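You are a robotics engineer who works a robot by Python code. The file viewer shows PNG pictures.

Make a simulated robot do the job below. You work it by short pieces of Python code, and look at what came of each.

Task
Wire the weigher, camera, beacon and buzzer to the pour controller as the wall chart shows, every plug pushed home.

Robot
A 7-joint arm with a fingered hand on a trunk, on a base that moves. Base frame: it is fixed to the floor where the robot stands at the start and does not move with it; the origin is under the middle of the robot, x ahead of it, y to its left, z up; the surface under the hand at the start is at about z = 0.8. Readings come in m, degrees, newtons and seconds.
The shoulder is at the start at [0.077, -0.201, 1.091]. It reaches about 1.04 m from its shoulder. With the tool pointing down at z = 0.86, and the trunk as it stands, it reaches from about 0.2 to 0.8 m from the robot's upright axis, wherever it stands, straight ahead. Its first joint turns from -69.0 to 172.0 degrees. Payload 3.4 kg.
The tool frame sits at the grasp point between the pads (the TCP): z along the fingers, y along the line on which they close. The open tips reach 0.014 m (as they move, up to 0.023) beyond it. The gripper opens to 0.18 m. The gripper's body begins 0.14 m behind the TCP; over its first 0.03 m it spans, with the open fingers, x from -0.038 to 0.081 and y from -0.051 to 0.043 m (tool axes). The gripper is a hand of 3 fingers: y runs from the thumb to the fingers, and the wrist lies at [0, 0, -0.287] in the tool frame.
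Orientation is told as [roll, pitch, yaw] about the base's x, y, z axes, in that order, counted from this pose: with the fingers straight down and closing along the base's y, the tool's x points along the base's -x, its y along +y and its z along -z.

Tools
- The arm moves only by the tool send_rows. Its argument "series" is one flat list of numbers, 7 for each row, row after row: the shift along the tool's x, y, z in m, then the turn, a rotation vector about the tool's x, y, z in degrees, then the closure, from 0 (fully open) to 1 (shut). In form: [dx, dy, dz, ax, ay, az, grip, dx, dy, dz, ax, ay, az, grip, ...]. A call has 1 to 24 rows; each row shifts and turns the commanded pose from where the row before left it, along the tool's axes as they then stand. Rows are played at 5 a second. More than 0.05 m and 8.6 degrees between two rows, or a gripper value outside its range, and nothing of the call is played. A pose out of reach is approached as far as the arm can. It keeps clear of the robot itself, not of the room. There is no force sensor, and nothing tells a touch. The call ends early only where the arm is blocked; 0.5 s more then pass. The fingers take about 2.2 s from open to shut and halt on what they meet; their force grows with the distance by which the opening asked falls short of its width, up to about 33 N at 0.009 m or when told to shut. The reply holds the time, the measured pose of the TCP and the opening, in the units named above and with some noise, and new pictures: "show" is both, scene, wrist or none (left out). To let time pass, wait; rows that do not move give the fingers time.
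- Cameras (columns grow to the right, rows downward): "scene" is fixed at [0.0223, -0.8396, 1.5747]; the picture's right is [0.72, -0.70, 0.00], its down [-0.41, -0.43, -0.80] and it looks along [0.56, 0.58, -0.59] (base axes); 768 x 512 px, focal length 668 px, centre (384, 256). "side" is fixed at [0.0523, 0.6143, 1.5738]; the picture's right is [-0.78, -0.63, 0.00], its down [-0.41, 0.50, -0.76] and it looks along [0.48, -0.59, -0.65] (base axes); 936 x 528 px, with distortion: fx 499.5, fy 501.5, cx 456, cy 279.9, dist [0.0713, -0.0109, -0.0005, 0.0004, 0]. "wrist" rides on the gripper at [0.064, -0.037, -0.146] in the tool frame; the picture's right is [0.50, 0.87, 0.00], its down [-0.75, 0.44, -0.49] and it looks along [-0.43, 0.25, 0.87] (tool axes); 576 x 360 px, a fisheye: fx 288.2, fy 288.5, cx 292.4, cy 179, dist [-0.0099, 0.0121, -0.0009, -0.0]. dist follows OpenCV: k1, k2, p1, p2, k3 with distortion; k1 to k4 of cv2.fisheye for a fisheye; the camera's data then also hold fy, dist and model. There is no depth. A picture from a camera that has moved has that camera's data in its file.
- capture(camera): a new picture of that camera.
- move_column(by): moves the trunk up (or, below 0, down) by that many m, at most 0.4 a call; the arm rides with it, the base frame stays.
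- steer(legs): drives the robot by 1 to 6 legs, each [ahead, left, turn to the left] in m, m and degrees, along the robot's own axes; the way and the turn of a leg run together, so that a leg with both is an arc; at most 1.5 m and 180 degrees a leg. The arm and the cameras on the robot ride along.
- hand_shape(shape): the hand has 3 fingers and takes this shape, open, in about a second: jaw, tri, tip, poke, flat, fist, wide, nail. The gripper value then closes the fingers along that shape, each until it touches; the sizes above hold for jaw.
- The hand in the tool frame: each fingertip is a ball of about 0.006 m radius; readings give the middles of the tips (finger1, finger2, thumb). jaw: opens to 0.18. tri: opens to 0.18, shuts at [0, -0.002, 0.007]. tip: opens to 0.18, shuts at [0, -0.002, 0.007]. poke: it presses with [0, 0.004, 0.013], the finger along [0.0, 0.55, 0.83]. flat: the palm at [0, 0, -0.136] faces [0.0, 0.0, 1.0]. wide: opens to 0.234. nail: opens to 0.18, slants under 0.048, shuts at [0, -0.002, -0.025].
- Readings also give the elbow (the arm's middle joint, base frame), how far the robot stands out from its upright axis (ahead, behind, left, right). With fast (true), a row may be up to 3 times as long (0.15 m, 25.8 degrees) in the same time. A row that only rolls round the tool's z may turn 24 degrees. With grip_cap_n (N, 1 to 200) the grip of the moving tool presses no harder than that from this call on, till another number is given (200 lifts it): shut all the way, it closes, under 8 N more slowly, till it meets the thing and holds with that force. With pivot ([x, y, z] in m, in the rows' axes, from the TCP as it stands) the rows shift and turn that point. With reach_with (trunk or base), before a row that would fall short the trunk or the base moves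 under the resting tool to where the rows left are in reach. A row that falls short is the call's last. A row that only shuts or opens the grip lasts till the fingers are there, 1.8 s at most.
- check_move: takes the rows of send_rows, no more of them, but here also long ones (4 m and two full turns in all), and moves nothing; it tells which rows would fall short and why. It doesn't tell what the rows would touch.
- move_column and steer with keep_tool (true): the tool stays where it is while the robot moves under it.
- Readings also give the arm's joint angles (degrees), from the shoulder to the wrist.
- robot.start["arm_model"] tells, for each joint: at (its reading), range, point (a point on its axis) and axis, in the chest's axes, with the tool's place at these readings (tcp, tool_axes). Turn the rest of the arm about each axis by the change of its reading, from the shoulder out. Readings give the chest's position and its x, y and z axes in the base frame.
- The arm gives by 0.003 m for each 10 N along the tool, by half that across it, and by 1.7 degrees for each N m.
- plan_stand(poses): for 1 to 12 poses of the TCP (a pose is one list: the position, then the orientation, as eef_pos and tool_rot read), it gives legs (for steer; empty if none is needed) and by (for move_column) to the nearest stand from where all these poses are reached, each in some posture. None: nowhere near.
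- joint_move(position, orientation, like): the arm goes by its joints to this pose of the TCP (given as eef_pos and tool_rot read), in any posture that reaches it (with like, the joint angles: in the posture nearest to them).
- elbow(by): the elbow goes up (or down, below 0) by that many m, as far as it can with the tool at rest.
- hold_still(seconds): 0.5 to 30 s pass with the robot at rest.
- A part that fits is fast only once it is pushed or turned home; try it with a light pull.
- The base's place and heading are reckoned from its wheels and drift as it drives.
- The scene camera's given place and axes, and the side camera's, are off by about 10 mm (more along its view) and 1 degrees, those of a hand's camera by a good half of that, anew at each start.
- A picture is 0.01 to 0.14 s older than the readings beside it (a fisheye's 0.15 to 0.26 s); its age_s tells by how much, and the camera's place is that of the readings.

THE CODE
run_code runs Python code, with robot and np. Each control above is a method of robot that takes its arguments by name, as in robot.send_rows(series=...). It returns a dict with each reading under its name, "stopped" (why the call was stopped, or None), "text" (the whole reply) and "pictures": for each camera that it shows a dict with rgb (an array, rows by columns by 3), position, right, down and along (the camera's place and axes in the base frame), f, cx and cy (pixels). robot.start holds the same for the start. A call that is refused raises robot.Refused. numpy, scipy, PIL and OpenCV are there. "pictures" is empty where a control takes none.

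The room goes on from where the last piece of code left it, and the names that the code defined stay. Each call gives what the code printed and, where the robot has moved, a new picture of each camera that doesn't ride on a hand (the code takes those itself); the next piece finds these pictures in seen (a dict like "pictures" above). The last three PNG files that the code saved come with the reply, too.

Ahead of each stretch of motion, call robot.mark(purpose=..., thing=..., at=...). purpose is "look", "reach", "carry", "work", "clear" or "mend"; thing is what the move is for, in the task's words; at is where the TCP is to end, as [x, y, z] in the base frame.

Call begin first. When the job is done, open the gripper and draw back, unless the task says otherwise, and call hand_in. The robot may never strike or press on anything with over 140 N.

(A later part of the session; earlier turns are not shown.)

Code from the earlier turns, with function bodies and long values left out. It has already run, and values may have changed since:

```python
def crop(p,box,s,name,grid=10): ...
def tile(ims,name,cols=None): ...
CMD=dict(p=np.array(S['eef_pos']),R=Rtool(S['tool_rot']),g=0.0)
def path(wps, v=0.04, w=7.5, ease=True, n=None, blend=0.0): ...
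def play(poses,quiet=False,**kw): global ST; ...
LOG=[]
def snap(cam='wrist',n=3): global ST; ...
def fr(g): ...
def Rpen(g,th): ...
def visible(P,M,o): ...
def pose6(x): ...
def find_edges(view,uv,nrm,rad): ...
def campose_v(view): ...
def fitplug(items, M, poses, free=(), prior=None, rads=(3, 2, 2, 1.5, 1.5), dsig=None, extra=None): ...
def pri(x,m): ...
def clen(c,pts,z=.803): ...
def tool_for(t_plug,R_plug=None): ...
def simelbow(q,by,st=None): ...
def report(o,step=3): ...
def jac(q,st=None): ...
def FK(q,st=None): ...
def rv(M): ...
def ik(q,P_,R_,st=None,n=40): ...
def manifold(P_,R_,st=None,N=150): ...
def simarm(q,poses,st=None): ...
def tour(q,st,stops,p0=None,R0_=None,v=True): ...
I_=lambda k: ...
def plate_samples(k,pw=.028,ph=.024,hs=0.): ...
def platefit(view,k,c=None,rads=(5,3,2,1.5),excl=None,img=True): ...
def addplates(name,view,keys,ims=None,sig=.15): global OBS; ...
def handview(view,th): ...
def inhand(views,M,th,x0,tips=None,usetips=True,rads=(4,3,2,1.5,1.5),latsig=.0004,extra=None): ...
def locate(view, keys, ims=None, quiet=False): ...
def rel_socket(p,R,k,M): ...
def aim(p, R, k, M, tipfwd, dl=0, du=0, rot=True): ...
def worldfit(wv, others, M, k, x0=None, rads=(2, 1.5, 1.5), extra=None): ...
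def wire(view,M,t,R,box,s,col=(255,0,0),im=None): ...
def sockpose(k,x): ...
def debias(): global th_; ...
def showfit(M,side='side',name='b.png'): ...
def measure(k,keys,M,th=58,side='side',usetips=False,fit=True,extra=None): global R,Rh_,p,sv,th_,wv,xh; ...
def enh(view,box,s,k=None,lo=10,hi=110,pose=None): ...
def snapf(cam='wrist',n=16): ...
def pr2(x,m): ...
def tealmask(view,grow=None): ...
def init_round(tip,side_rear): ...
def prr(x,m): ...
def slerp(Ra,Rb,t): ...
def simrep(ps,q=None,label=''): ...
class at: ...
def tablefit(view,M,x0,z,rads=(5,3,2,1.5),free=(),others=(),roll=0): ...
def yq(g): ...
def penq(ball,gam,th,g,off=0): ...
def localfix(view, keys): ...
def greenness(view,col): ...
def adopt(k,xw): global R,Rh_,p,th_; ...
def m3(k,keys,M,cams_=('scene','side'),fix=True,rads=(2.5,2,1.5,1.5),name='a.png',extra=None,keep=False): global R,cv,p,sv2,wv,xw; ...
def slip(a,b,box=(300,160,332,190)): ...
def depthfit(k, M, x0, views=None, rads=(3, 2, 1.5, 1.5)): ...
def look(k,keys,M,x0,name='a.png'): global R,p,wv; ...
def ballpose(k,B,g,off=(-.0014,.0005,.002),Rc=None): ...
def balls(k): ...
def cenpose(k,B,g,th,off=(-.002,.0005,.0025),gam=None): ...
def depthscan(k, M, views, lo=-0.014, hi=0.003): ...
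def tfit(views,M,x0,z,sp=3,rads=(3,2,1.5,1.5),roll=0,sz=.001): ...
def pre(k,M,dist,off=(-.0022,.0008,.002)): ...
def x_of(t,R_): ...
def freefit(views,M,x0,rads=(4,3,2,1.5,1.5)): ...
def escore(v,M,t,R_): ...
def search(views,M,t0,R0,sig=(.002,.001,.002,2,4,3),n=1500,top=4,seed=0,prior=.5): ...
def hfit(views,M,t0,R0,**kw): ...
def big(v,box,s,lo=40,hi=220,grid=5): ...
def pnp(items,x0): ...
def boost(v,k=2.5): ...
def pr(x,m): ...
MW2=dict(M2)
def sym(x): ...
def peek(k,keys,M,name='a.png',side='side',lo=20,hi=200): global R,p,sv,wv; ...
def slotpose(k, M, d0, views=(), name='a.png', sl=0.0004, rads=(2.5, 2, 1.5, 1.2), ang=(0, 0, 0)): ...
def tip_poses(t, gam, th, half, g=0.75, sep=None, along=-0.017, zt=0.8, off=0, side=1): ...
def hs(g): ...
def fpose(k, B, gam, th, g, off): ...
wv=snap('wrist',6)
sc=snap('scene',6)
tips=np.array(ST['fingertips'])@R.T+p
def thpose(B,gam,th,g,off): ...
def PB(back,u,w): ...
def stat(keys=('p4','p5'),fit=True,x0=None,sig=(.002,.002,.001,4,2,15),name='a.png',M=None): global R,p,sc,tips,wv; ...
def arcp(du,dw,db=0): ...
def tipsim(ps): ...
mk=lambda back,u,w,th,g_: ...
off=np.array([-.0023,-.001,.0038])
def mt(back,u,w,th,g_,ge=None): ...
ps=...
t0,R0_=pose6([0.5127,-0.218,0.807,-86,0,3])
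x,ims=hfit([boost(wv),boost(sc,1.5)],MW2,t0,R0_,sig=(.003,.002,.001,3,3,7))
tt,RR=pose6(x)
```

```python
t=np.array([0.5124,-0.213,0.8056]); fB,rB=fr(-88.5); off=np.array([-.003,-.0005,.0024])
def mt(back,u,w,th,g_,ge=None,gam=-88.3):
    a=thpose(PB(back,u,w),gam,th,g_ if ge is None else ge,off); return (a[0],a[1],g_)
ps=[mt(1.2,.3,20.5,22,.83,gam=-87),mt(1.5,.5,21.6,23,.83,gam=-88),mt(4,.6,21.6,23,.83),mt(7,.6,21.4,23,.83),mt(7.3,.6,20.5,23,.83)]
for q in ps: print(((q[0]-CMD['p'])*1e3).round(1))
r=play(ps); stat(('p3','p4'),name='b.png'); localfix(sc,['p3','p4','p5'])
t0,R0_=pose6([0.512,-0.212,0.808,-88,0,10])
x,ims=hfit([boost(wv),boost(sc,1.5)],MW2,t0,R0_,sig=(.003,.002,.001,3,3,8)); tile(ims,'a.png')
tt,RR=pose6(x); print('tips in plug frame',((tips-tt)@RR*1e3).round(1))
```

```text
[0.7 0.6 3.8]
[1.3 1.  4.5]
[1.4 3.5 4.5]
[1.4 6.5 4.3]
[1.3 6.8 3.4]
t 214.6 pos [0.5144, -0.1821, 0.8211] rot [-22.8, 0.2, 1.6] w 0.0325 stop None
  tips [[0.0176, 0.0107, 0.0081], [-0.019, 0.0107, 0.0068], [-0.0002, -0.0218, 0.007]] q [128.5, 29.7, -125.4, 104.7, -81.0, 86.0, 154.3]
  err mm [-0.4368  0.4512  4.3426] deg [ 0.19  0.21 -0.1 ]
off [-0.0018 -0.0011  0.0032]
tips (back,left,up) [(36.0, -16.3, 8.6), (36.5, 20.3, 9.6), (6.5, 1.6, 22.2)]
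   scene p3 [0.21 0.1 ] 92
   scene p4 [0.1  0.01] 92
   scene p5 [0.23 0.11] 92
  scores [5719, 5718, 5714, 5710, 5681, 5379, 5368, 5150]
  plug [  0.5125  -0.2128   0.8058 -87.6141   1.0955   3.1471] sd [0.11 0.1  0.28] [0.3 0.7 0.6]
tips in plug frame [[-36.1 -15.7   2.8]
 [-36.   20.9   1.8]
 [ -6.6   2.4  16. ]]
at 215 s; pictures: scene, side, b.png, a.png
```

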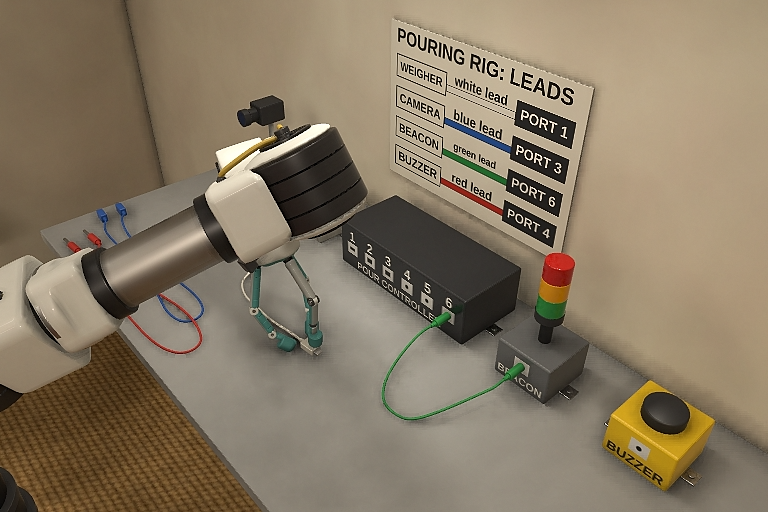

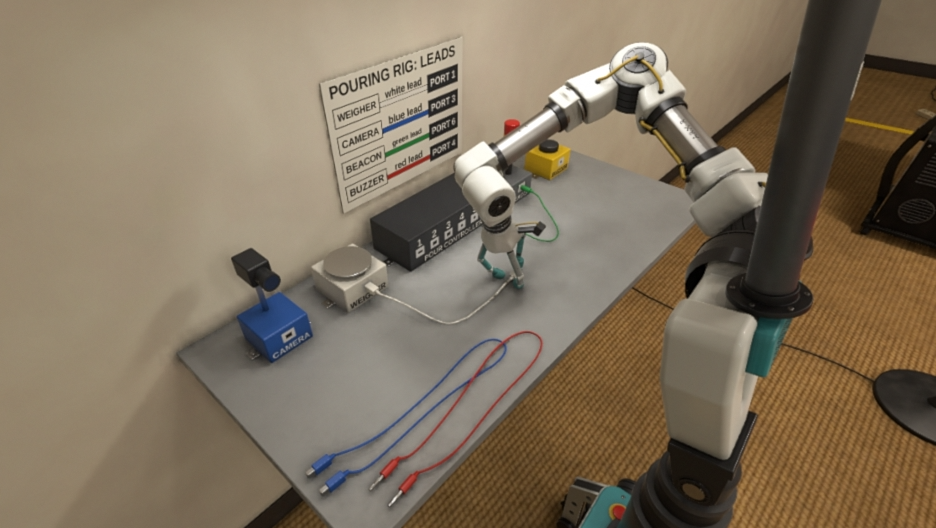

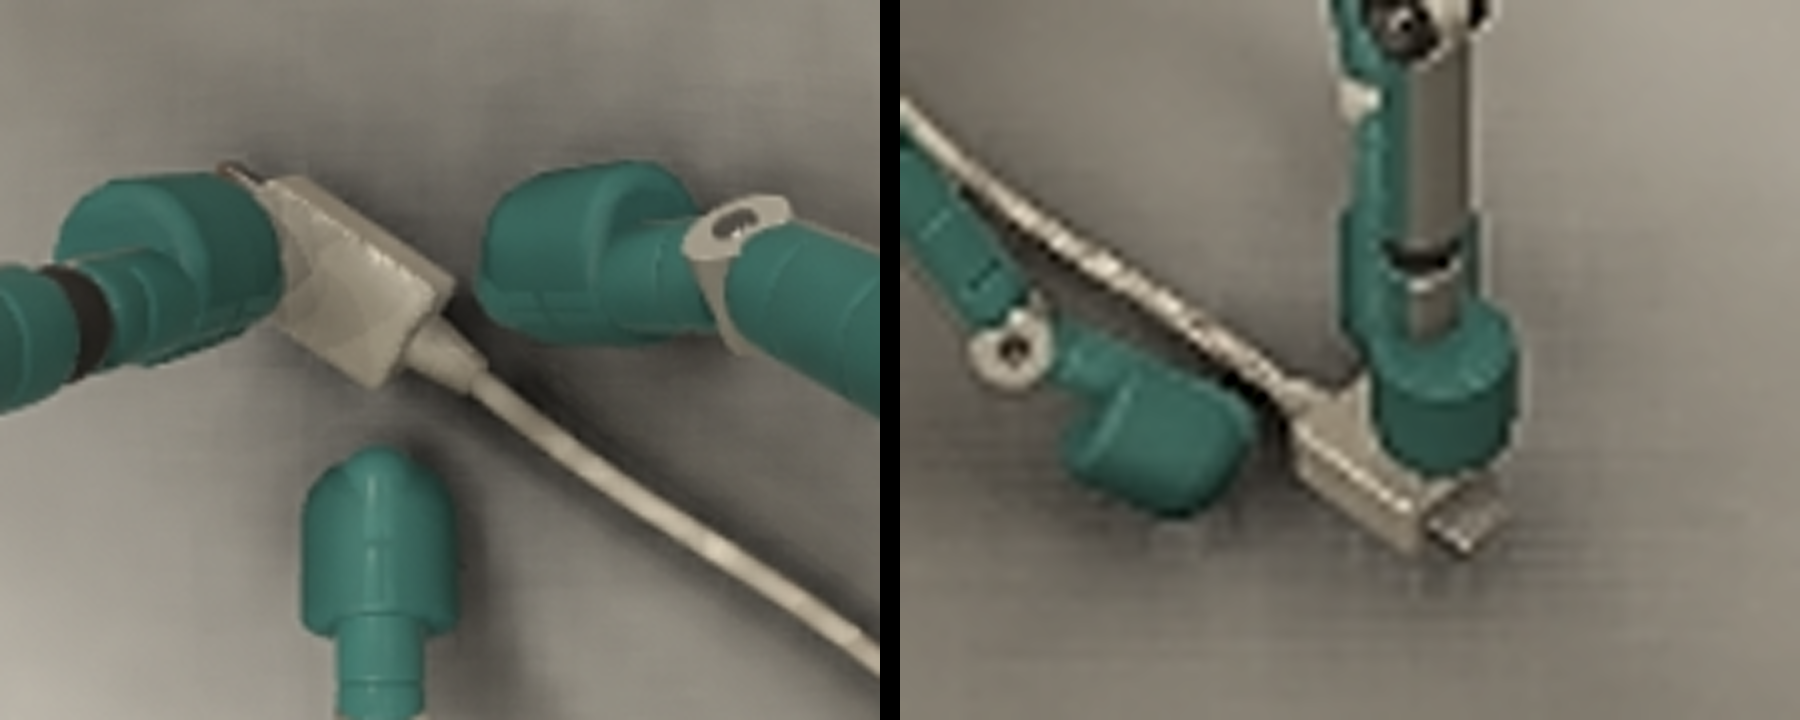

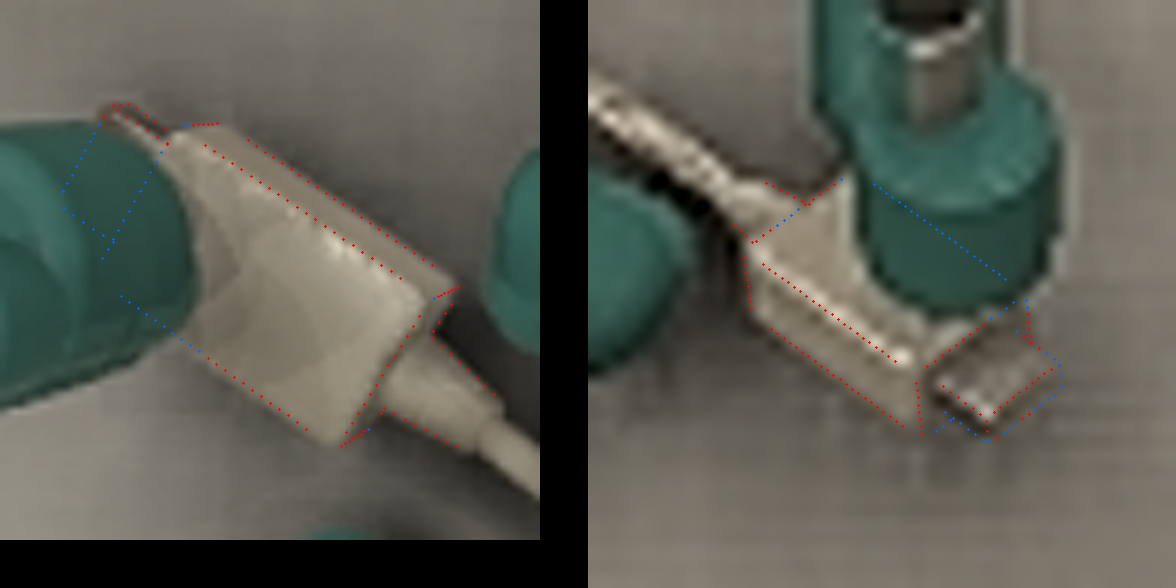

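```python
t=np.array([0.5125,-0.2128,0.8056]); fB,rB=fr(-87.8); off=np.array([-.002,-.001,.0033])
w1=penq(PB(30,1,7.8),-87,40,.835,off); w2=penq(PB(26.5,.6,6.8),-86.5,54,.845,off)
robot.mark(purpose='reach',thing='white lead plug',at=w2[0].round(3).tolist())
ps=path([w1,w2],w=6.5); simrep(ps); tipsim(ps)
r=play(ps); stat(('p4','p5'),name='b.png'); localfix(sc,['p3','p4','p5'])
t0,R0_=pose6([0.5125,-0.2128,0.806,-88,0,3])
x,ims=hfit([boost(wv),boost(sc,1.5)],MW2,t0,R0_,sig=(.002,.002,.001,3,3,8)); tile(ims,'a.png')
tt,RR=pose6(x); print('tips in plug frame',((tips-tt)@RR*1e3).round(1))
```

```text
7 rows end [ 123.    6. -134.   95.  -84.  101.  162.] elb [ 0.44 -0.22  1.22] low 1.22 marg [42. 29. 13. 40. 80. 14. 10.] err 0.0 dq 5.0
[(36, -17.6, 9.0), (36, 20.5, 9.0), (6, 1.3, 22.2)]
[(34, -17.6, 8.4), (34, 20.3, 8.4), (6, 1.3, 23.8)]
[(32, -17.7, 7.8), (32, 19.9, 7.8), (5, 1.3, 26.0)]
[(29, -17.7, 7.3), (30, 19.6, 7.3), (5, 1.3, 27.9)]
[(27, -17.5, 6.8), (28, 19.1, 6.8), (6, 1.2, 29.4)]
[(26, -17.4, 6.6), (27, 18.7, 6.6), (7, 1.1, 30.5)]
[(26, -17.3, 6.5), (27, 18.5, 6.5), (7, 1.0, 30.9)]
t 216.4 pos [0.5122, -0.1852, 0.8204] rot [-54.0, 0.4, 3.2] w 0.0271 stop None
  tips [[0.0174, 0.0096, 0.0074], [-0.0182, 0.01, 0.0068], [0.0006, -0.0205, 0.0077]] q [123.3, 5.7, -133.5, 94.8, -83.0, 101.7, 162.5]
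  err mm [-1.9503  1.2092  4.5072] deg [-0.02  0.4  -0.3 ]
off [-0.0035 -0.0008  0.0028]
tips (back,left,up) [(25.1, -18.3, 6.8), (26.3, 17.3, 6.7), (7.4, -1.1, 30.9)]
   scene p3 [0.21 0.1 ] 92
   scene p4 [0.1  0.01] 92
   scene p5 [0.23 0.11] 92
  scores [6216, 6021, 5761, 5733, 5352, 5229, 5056, 4978]
  plug [  0.5134  -0.2205   0.8072 -90.5258  -0.6267   2.8752] sd [0.12 0.16 0.18] [0.3 0.5 0.7]
tips in plug frame [[-31.8 -20.4   0.9]
 [-34.8  15.   -1. ]
 [-14.7  -1.2  23.8]]
at 216 s; pictures: scene, side, b.png, a.png
```

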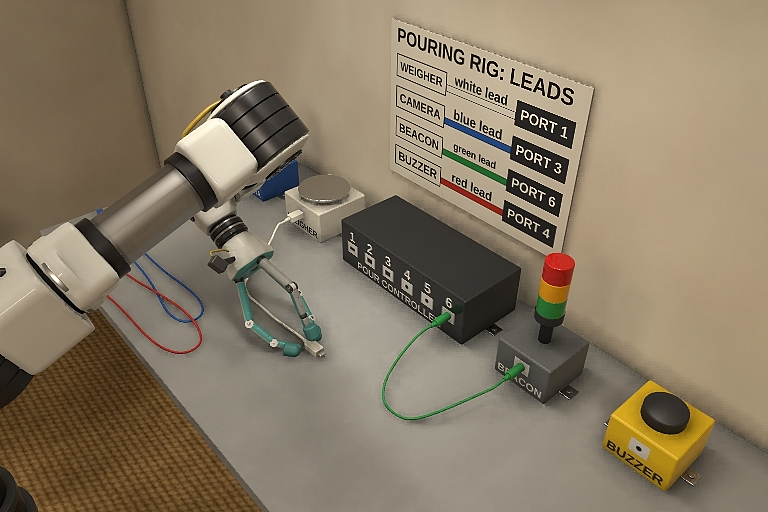

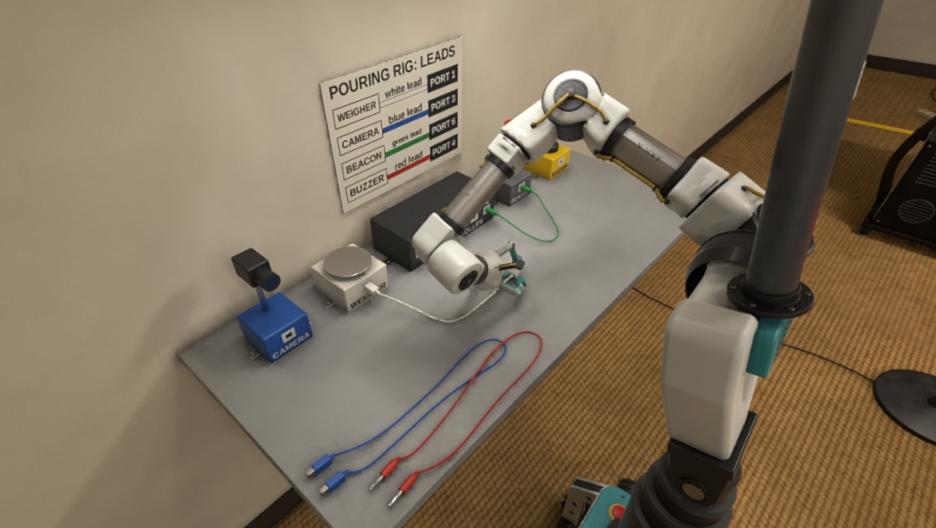

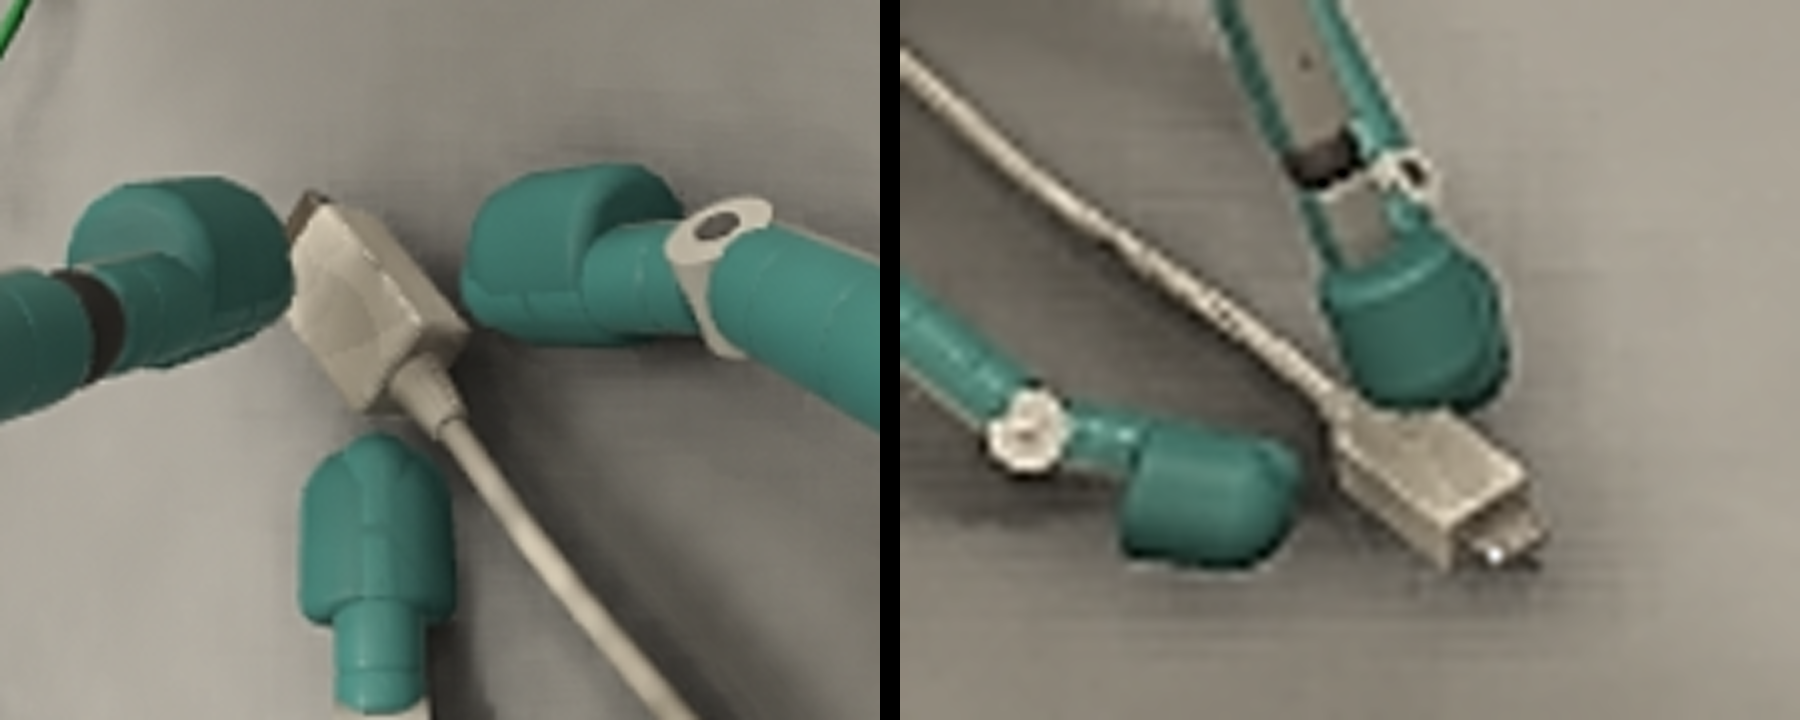

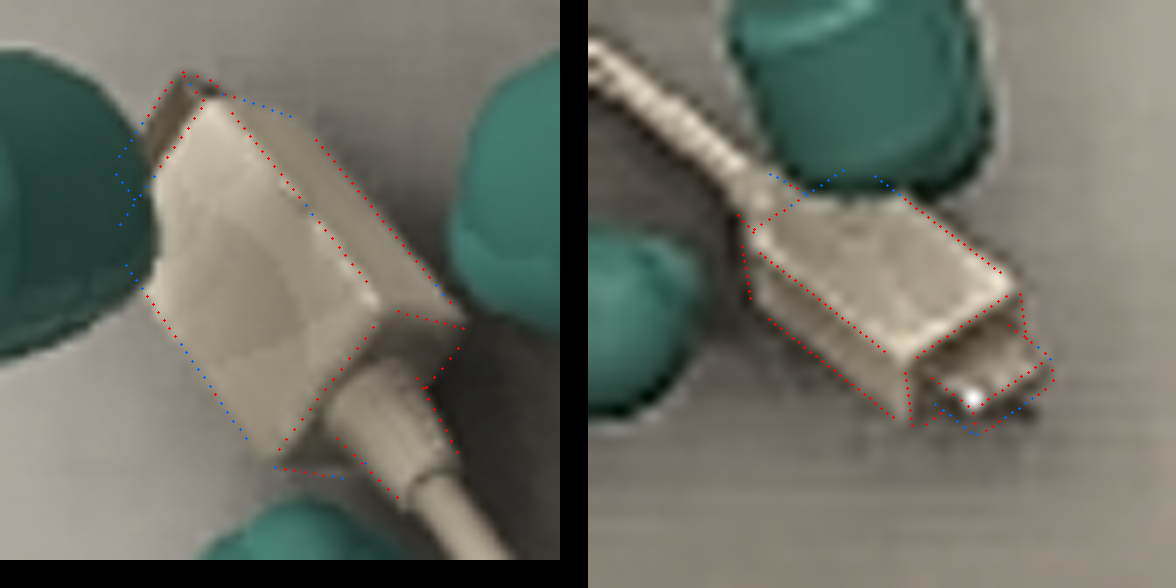

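```python
t=np.array([0.5134,-0.2205,0.8056]); fB,rB=fr(-90.3); off=np.array([-.0033,-.0003,.0028])
tipsim([(CMD['p'],CMD['R'],CMD['g'])])
mk=lambda back,u,w,th,g_,gam=-90:penq(PB(back,u,w),gam,th,g_,off)
ps=[mk(34,-1,7.5,54,.82,-87.5),mk(33.5,.8,7.5,54,.81,-89),mk(31,1,7.2,54,.81),mk(27.5,1,6.6,54,.81),mk(26,1,6.3,54,.82)]
simrep(ps); tipsim(ps)
r=play(ps); stat(('p4','p5'),name='b.png'); localfix(sc,['p3','p4','p5'])
t0,R0_=pose6([0.5134,-0.2205,0.806,-90,0,3])
x,ims=hfit([boost(wv),boost(sc,1.5)],MW2,t0,R0_,sig=(.003,.002,.001,3,3,8)); tile(ims,'a.png')
tt,RR=pose6(x); print('tips in plug frame',((tips-tt)@RR*1e3).round(1))
```

```text
[(33, -20.7, 6.0), (36, 15.1, 6.0), (16, -1.5, 30.4)]
 5 rows end [ 123.    7. -135.   92.  -83.  102.  162.] elb [ 0.44 -0.22  1.22] low 1.22 marg [47. 29. 12. 50. 81. 13. 10.] err 0.0 dq 1.0
[(33, -20.8, 7.2), (35, 18.9, 7.2), (13, 0.0, 34.5)]
[(33, -19.8, 7.2), (34, 21.4, 7.2), (11, 1.3, 35.6)]
[(30, -19.6, 6.9), (31, 21.6, 6.9), (9, 1.1, 35.3)]
[(27, -19.6, 6.3), (27, 21.6, 6.3), (5, 1.1, 34.7)]
[(25, -18.9, 6.0), (26, 20.9, 6.0), (5, 1.1, 33.3)]
t 217.8 pos [0.516, -0.1938, 0.8195] rot [-54.1, 0.2, -0.1] w 0.0316 stop None
  tips [[0.0191, 0.0105, 0.0065], [-0.0199, 0.0112, 0.0072], [-0.0004, -0.0225, 0.0071]] q [123.0, 6.8, -134.1, 92.8, -82.0, 102.3, 162.4]
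  err mm [-1.8361  2.2639  2.5838] deg [-0.1  0.2 -0.1]
off [-0.0028 -0.0004  0.0029]
tips (back,left,up) [(24.9, -17.6, 7.7), (24.8, 21.4, 6.6), (5.1, 2.0, 34.1)]
   scene p3 [0.2  0.09] 92
   scene p4 [0.1  0.01] 92
   scene p5 [0.24 0.12] 92
  scores [6094, 6093, 6059, 6036, 6025, 6017, 6009, 6009]
  plug [  0.5149  -0.2196   0.8062 -90.9548   0.1318   2.663 ] sd [0.12 0.15 0.16] [0.3 0.4 0.7]
tips in plug frame [[-23.8 -19.3   2.1]
 [-24.1  19.6  -0.8]
 [ -4.3   1.8  27.6]]
at 218 s; pictures: scene, side, b.png, a.png
```

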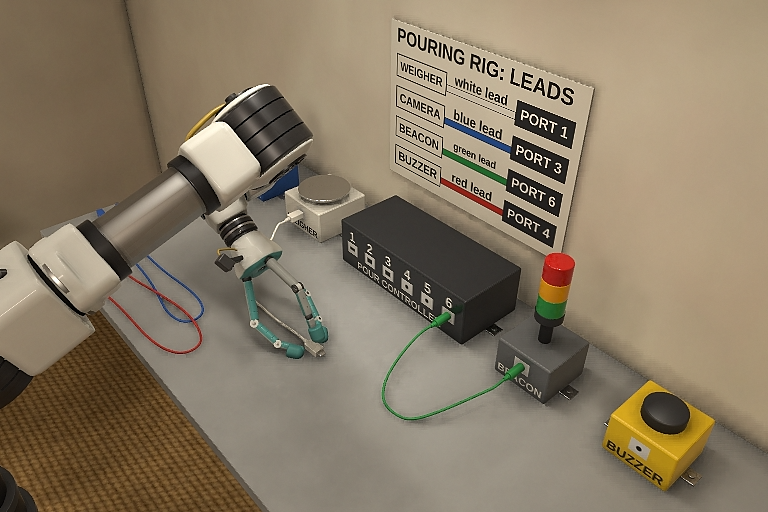

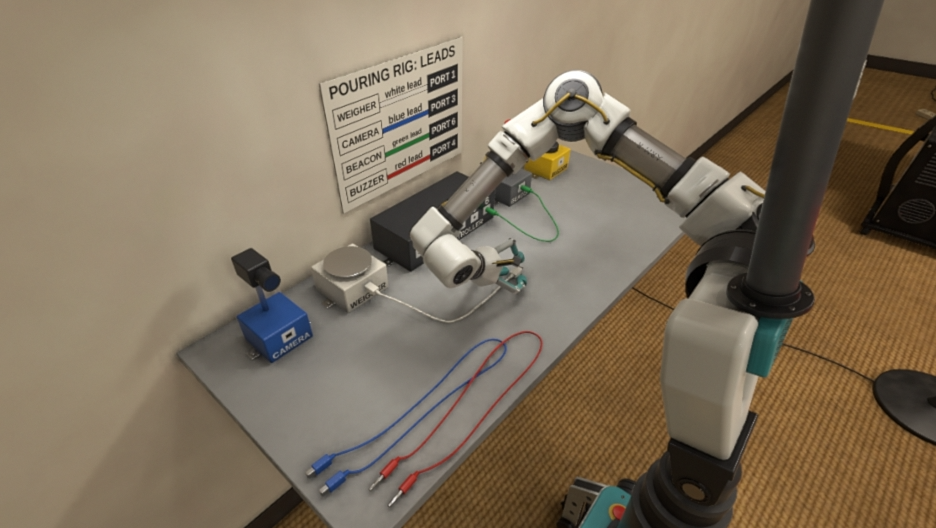

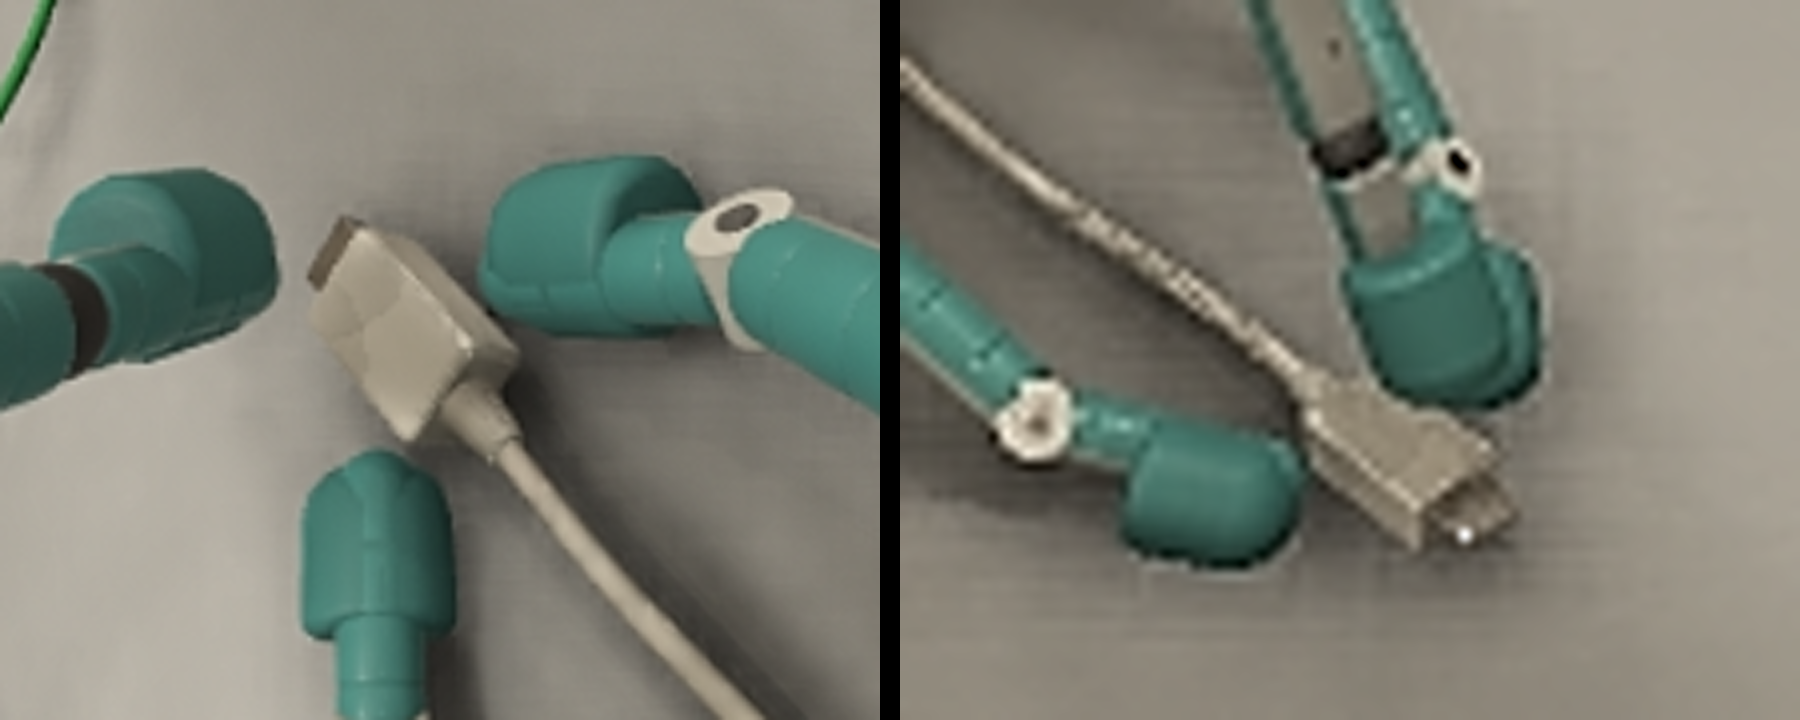

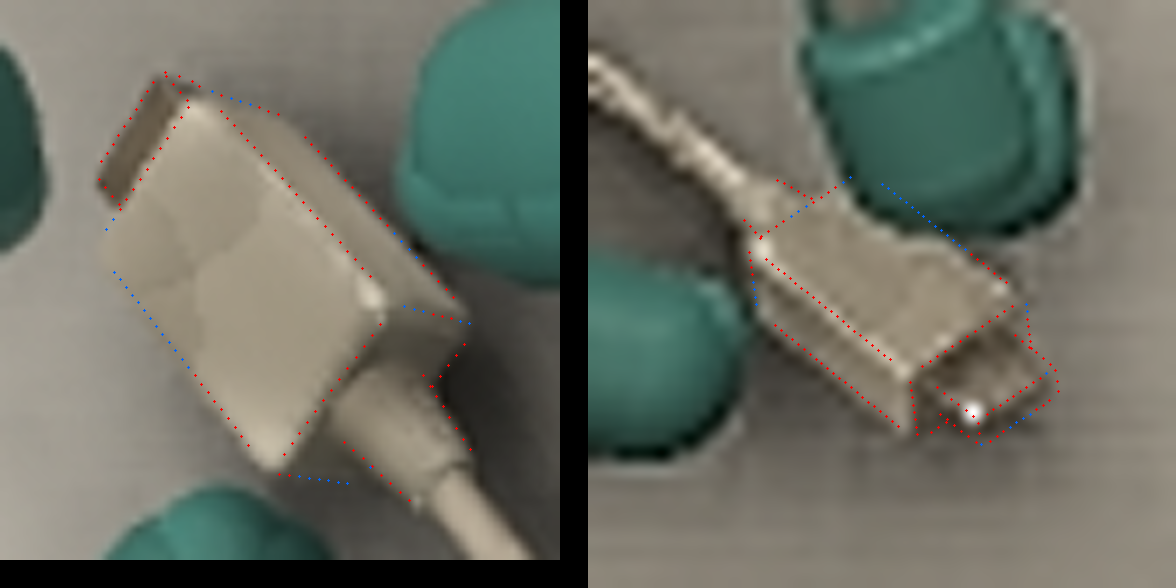

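```python
t=np.array([0.5149,-0.2196,0.8056]); fB,rB=fr(-90.5); off=np.array([-.0028,-.0004,.003])
ps=[mk(25,.6,6.2,54,g_,-90.3) for g_ in (.85,.88,.905,.905,.93,.93,.93)]
print(((ps[0][0]-CMD['p'])*1e3).round(1))
r=play(ps,grip_cap_n=7); stat(('p4','p5'),name='b.png'); localfix(sc,['p3','p4','p5'])
t0,R0_=pose6([0.515,-0.221,0.807,-90.5,0,3])
x,ims=hfit([boost(wv),boost(sc,1.5)],MW2,t0,R0_,sig=(.003,.002,.001,3,4,5)); tile(ims,'a.png')
tt,RR=pose6(x); print('tips in plug frame',((tips-tt)@RR*1e3).round(1))
```

```text
[ 0.7  0.9 -1.5]
t 219.2 pos [0.5167, -0.1911, 0.8159] rot [-54.0, 0.3, -0.6] w 0.0226 stop None
  tips [[0.0131, 0.0039, 0.0053], [-0.0131, 0.0044, 0.0045], [0.0005, -0.0102, 0.0031]] q [122.3, 6.4, -134.1, 91.7, -81.9, 102.4, 162.4]
  err mm [-1.8255  1.6929  3.7868] deg [ 0.   0.3 -0.3]
off [-0.0025 -0.0013  0.0037]
tips (back,left,up) [(23.5, -12.3, 9.8), (24.3, 13.9, 9.7), (17.0, 0.4, 22.4)]
   scene p3 [0.2  0.09] 92
   scene p4 [0.1  0.01] 92
   scene p5 [0.23 0.11] 92
  scores [4134, 4122, 4117, 4103, 4082, 4005, 4004, 3945]
  plug [  0.516   -0.2185   0.8067 -92.3308   2.4778   3.2246] sd [0.14 0.2  0.2 ] [0.4 0.5 1.1]
tips in plug frame [[-22.1 -13.9   2.7]
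 [-23.7  12.2   1.1]
 [-16.5  -0.3  14.9]]
at 226 s; pictures: scene, side, b.png, a.png
```

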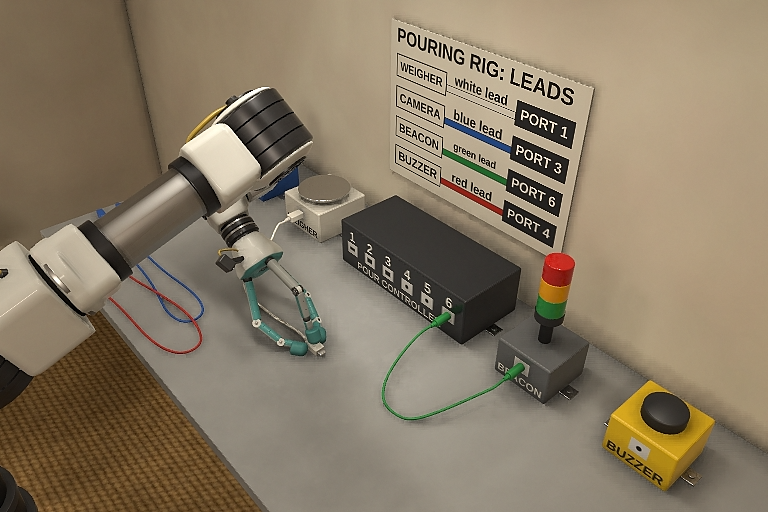

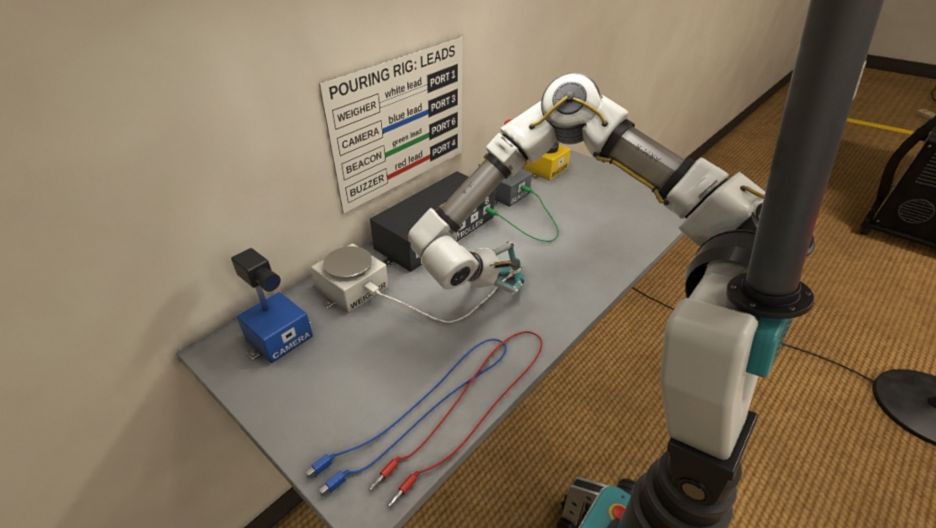

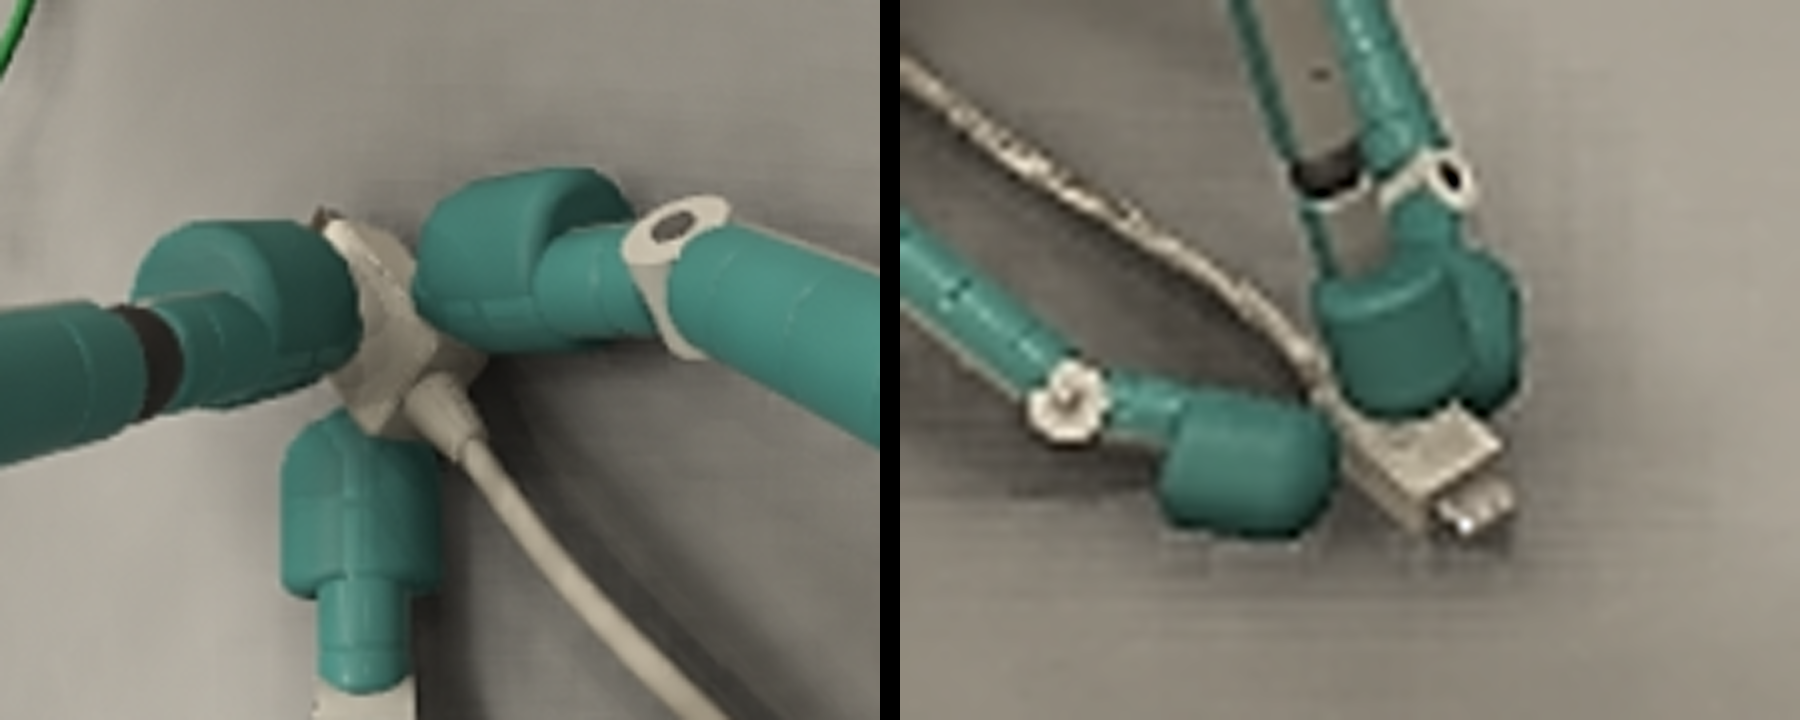

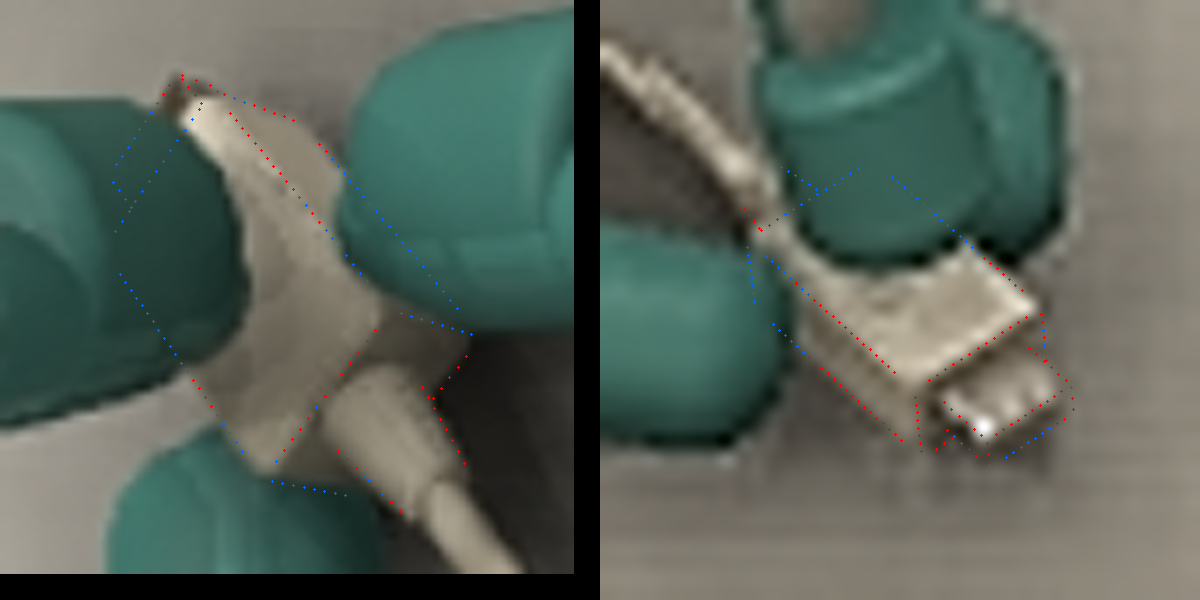

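```python
cur=snap('wrist',4)
tile([crop(LOG[i],(260,115,350,205),7,None,10) for i in (186,191,201)]+[crop(cur,(260,115,350,205),7,None,10)],'a.png',2)
print(cur['rd'][0])
```

```text
{'stopped': None, 'taken': ''}
at 229 s; pictures: a.png
```

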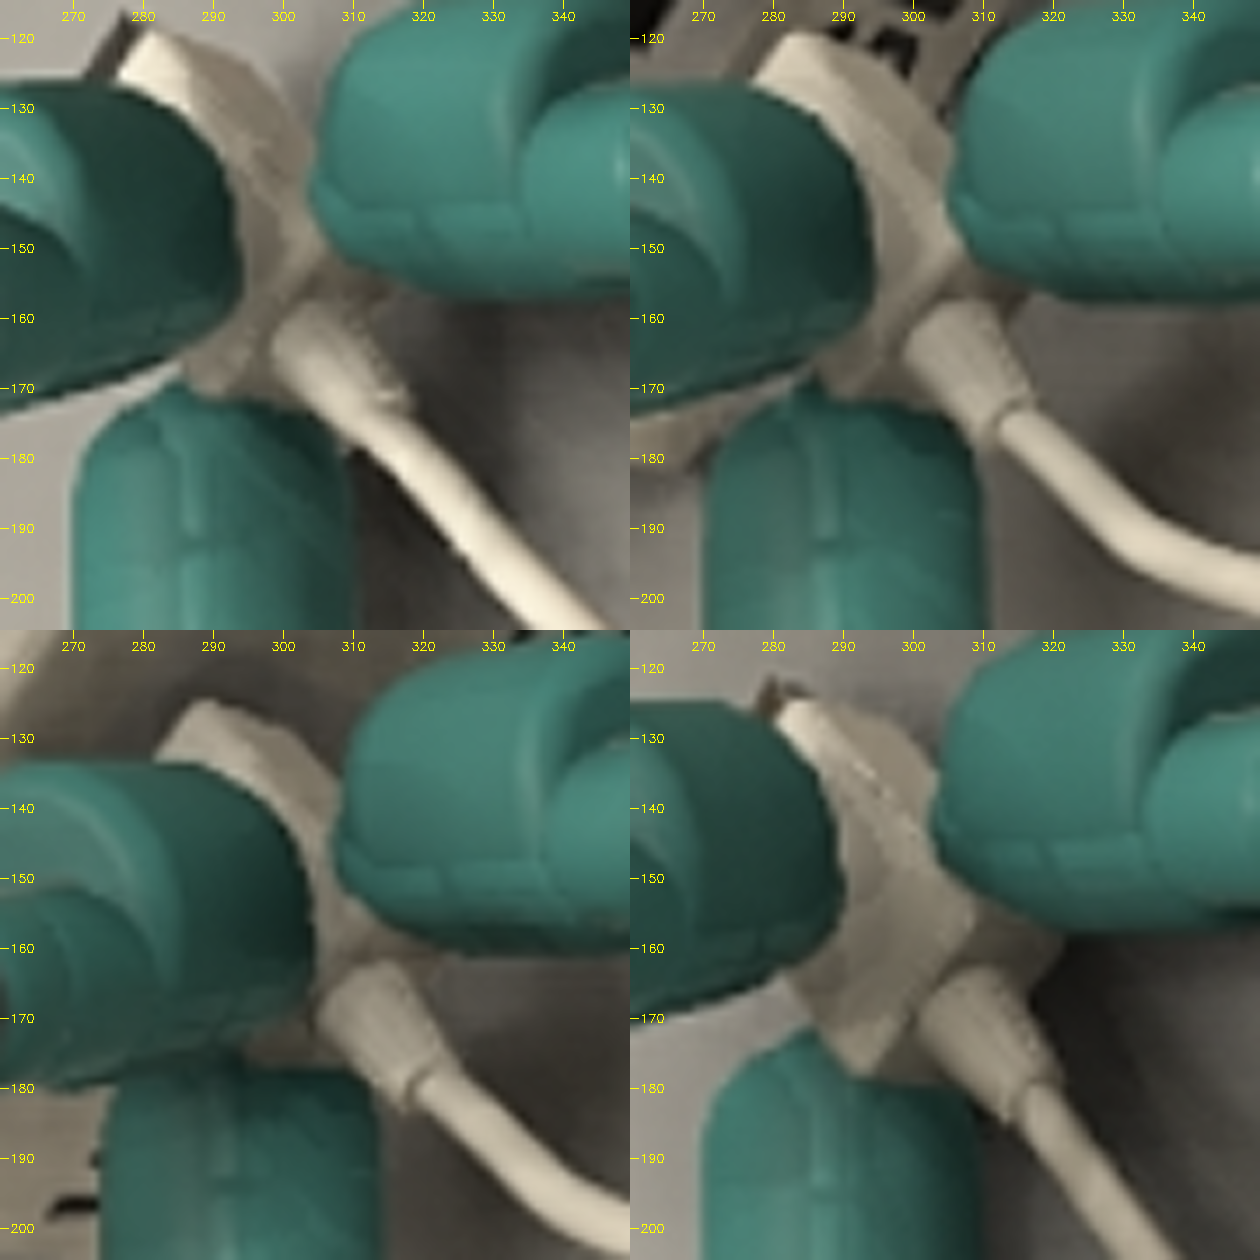

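```python
t=np.array([0.516,-0.2185,0.8056]); fB,rB=fr(-91.5); off=np.array([-.0025,-.0013,.0035])
ps=[mk(24.5,.6,6.4,54,.87,-90.6),mk(25,.6,6.4,54,.84,-91),mk(28,.6,6.2,54,.84,-91),mk(28,.6,6.0,54,.84,-91)]+[mk(28,.6,5.9,54,g_,-91) for g_ in (.88,.905,.905,.935,.935,.935)]
for q in ps[:5]: print(((q[0]-CMD['p'])*1e3).round(1))
r=play(ps,grip_cap_n=7); stat(('p4','p5'),name='b.png'); localfix(sc,['p3','p4','p5'])
t0,R0_=pose6([0.516,-0.220,0.807,-91.5,2,3])
x,ims=hfit([boost(wv),boost(sc,1.5)],MW2,t0,R0_,sig=(.003,.002,.001,3,4,5)); tile(ims+[crop(wv,(260,115,350,205),7,None,10)],'a.png')
tt,RR=pose6(x); print('tips in plug frame',((tips-tt)@RR*1e3).round(1))
```

```text
[ 1.2 -0.3  2.2]
[ 1.2 -0.7  3.4]
[1.3 2.3 3.2]
[1.3 2.3 3. ]
[1.3 3.5 1.2]
t 233.1 pos [0.5173, -0.1868, 0.8153] rot [-54.0, 0.3, -1.1] w 0.0197 stop None
  tips [[0.0131, 0.0039, 0.0053], [-0.0127, 0.0041, 0.0066], [-0.0002, -0.0088, 0.0054]] q [121.8, 5.8, -133.9, 90.5, -81.4, 102.8, 162.3]
  err mm [-2.56    0.8635  4.1915] deg [ 0.01  0.3  -0.1 ]
off [-0.002 -0.001  0.004]
tips (back,left,up) [(27.9, -12.1, 9.1), (27.0, 13.7, 8.0), (20.4, 1.3, 19.3)]
   scene p3 [0.2  0.09] 92
   scene p4 [0.1  0.01] 92
   scene p5 [0.23 0.12] 92
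  scores [3884, 3872, 3795, 3788, 3761, 3672, 3647, 3597]
  plug [  0.5166  -0.2158   0.8067 -95.7822   2.2902  -4.5497] sd [0.24 0.2  0.19] [0.5 0.5 1.3]
tips in plug frame [[-24.3 -14.5   0.2]
 [-25.3  11.3   1.1]
 [-18.2  -1.5  11.6]]
at 233 s; pictures: scene, side, b.png, a.png
```

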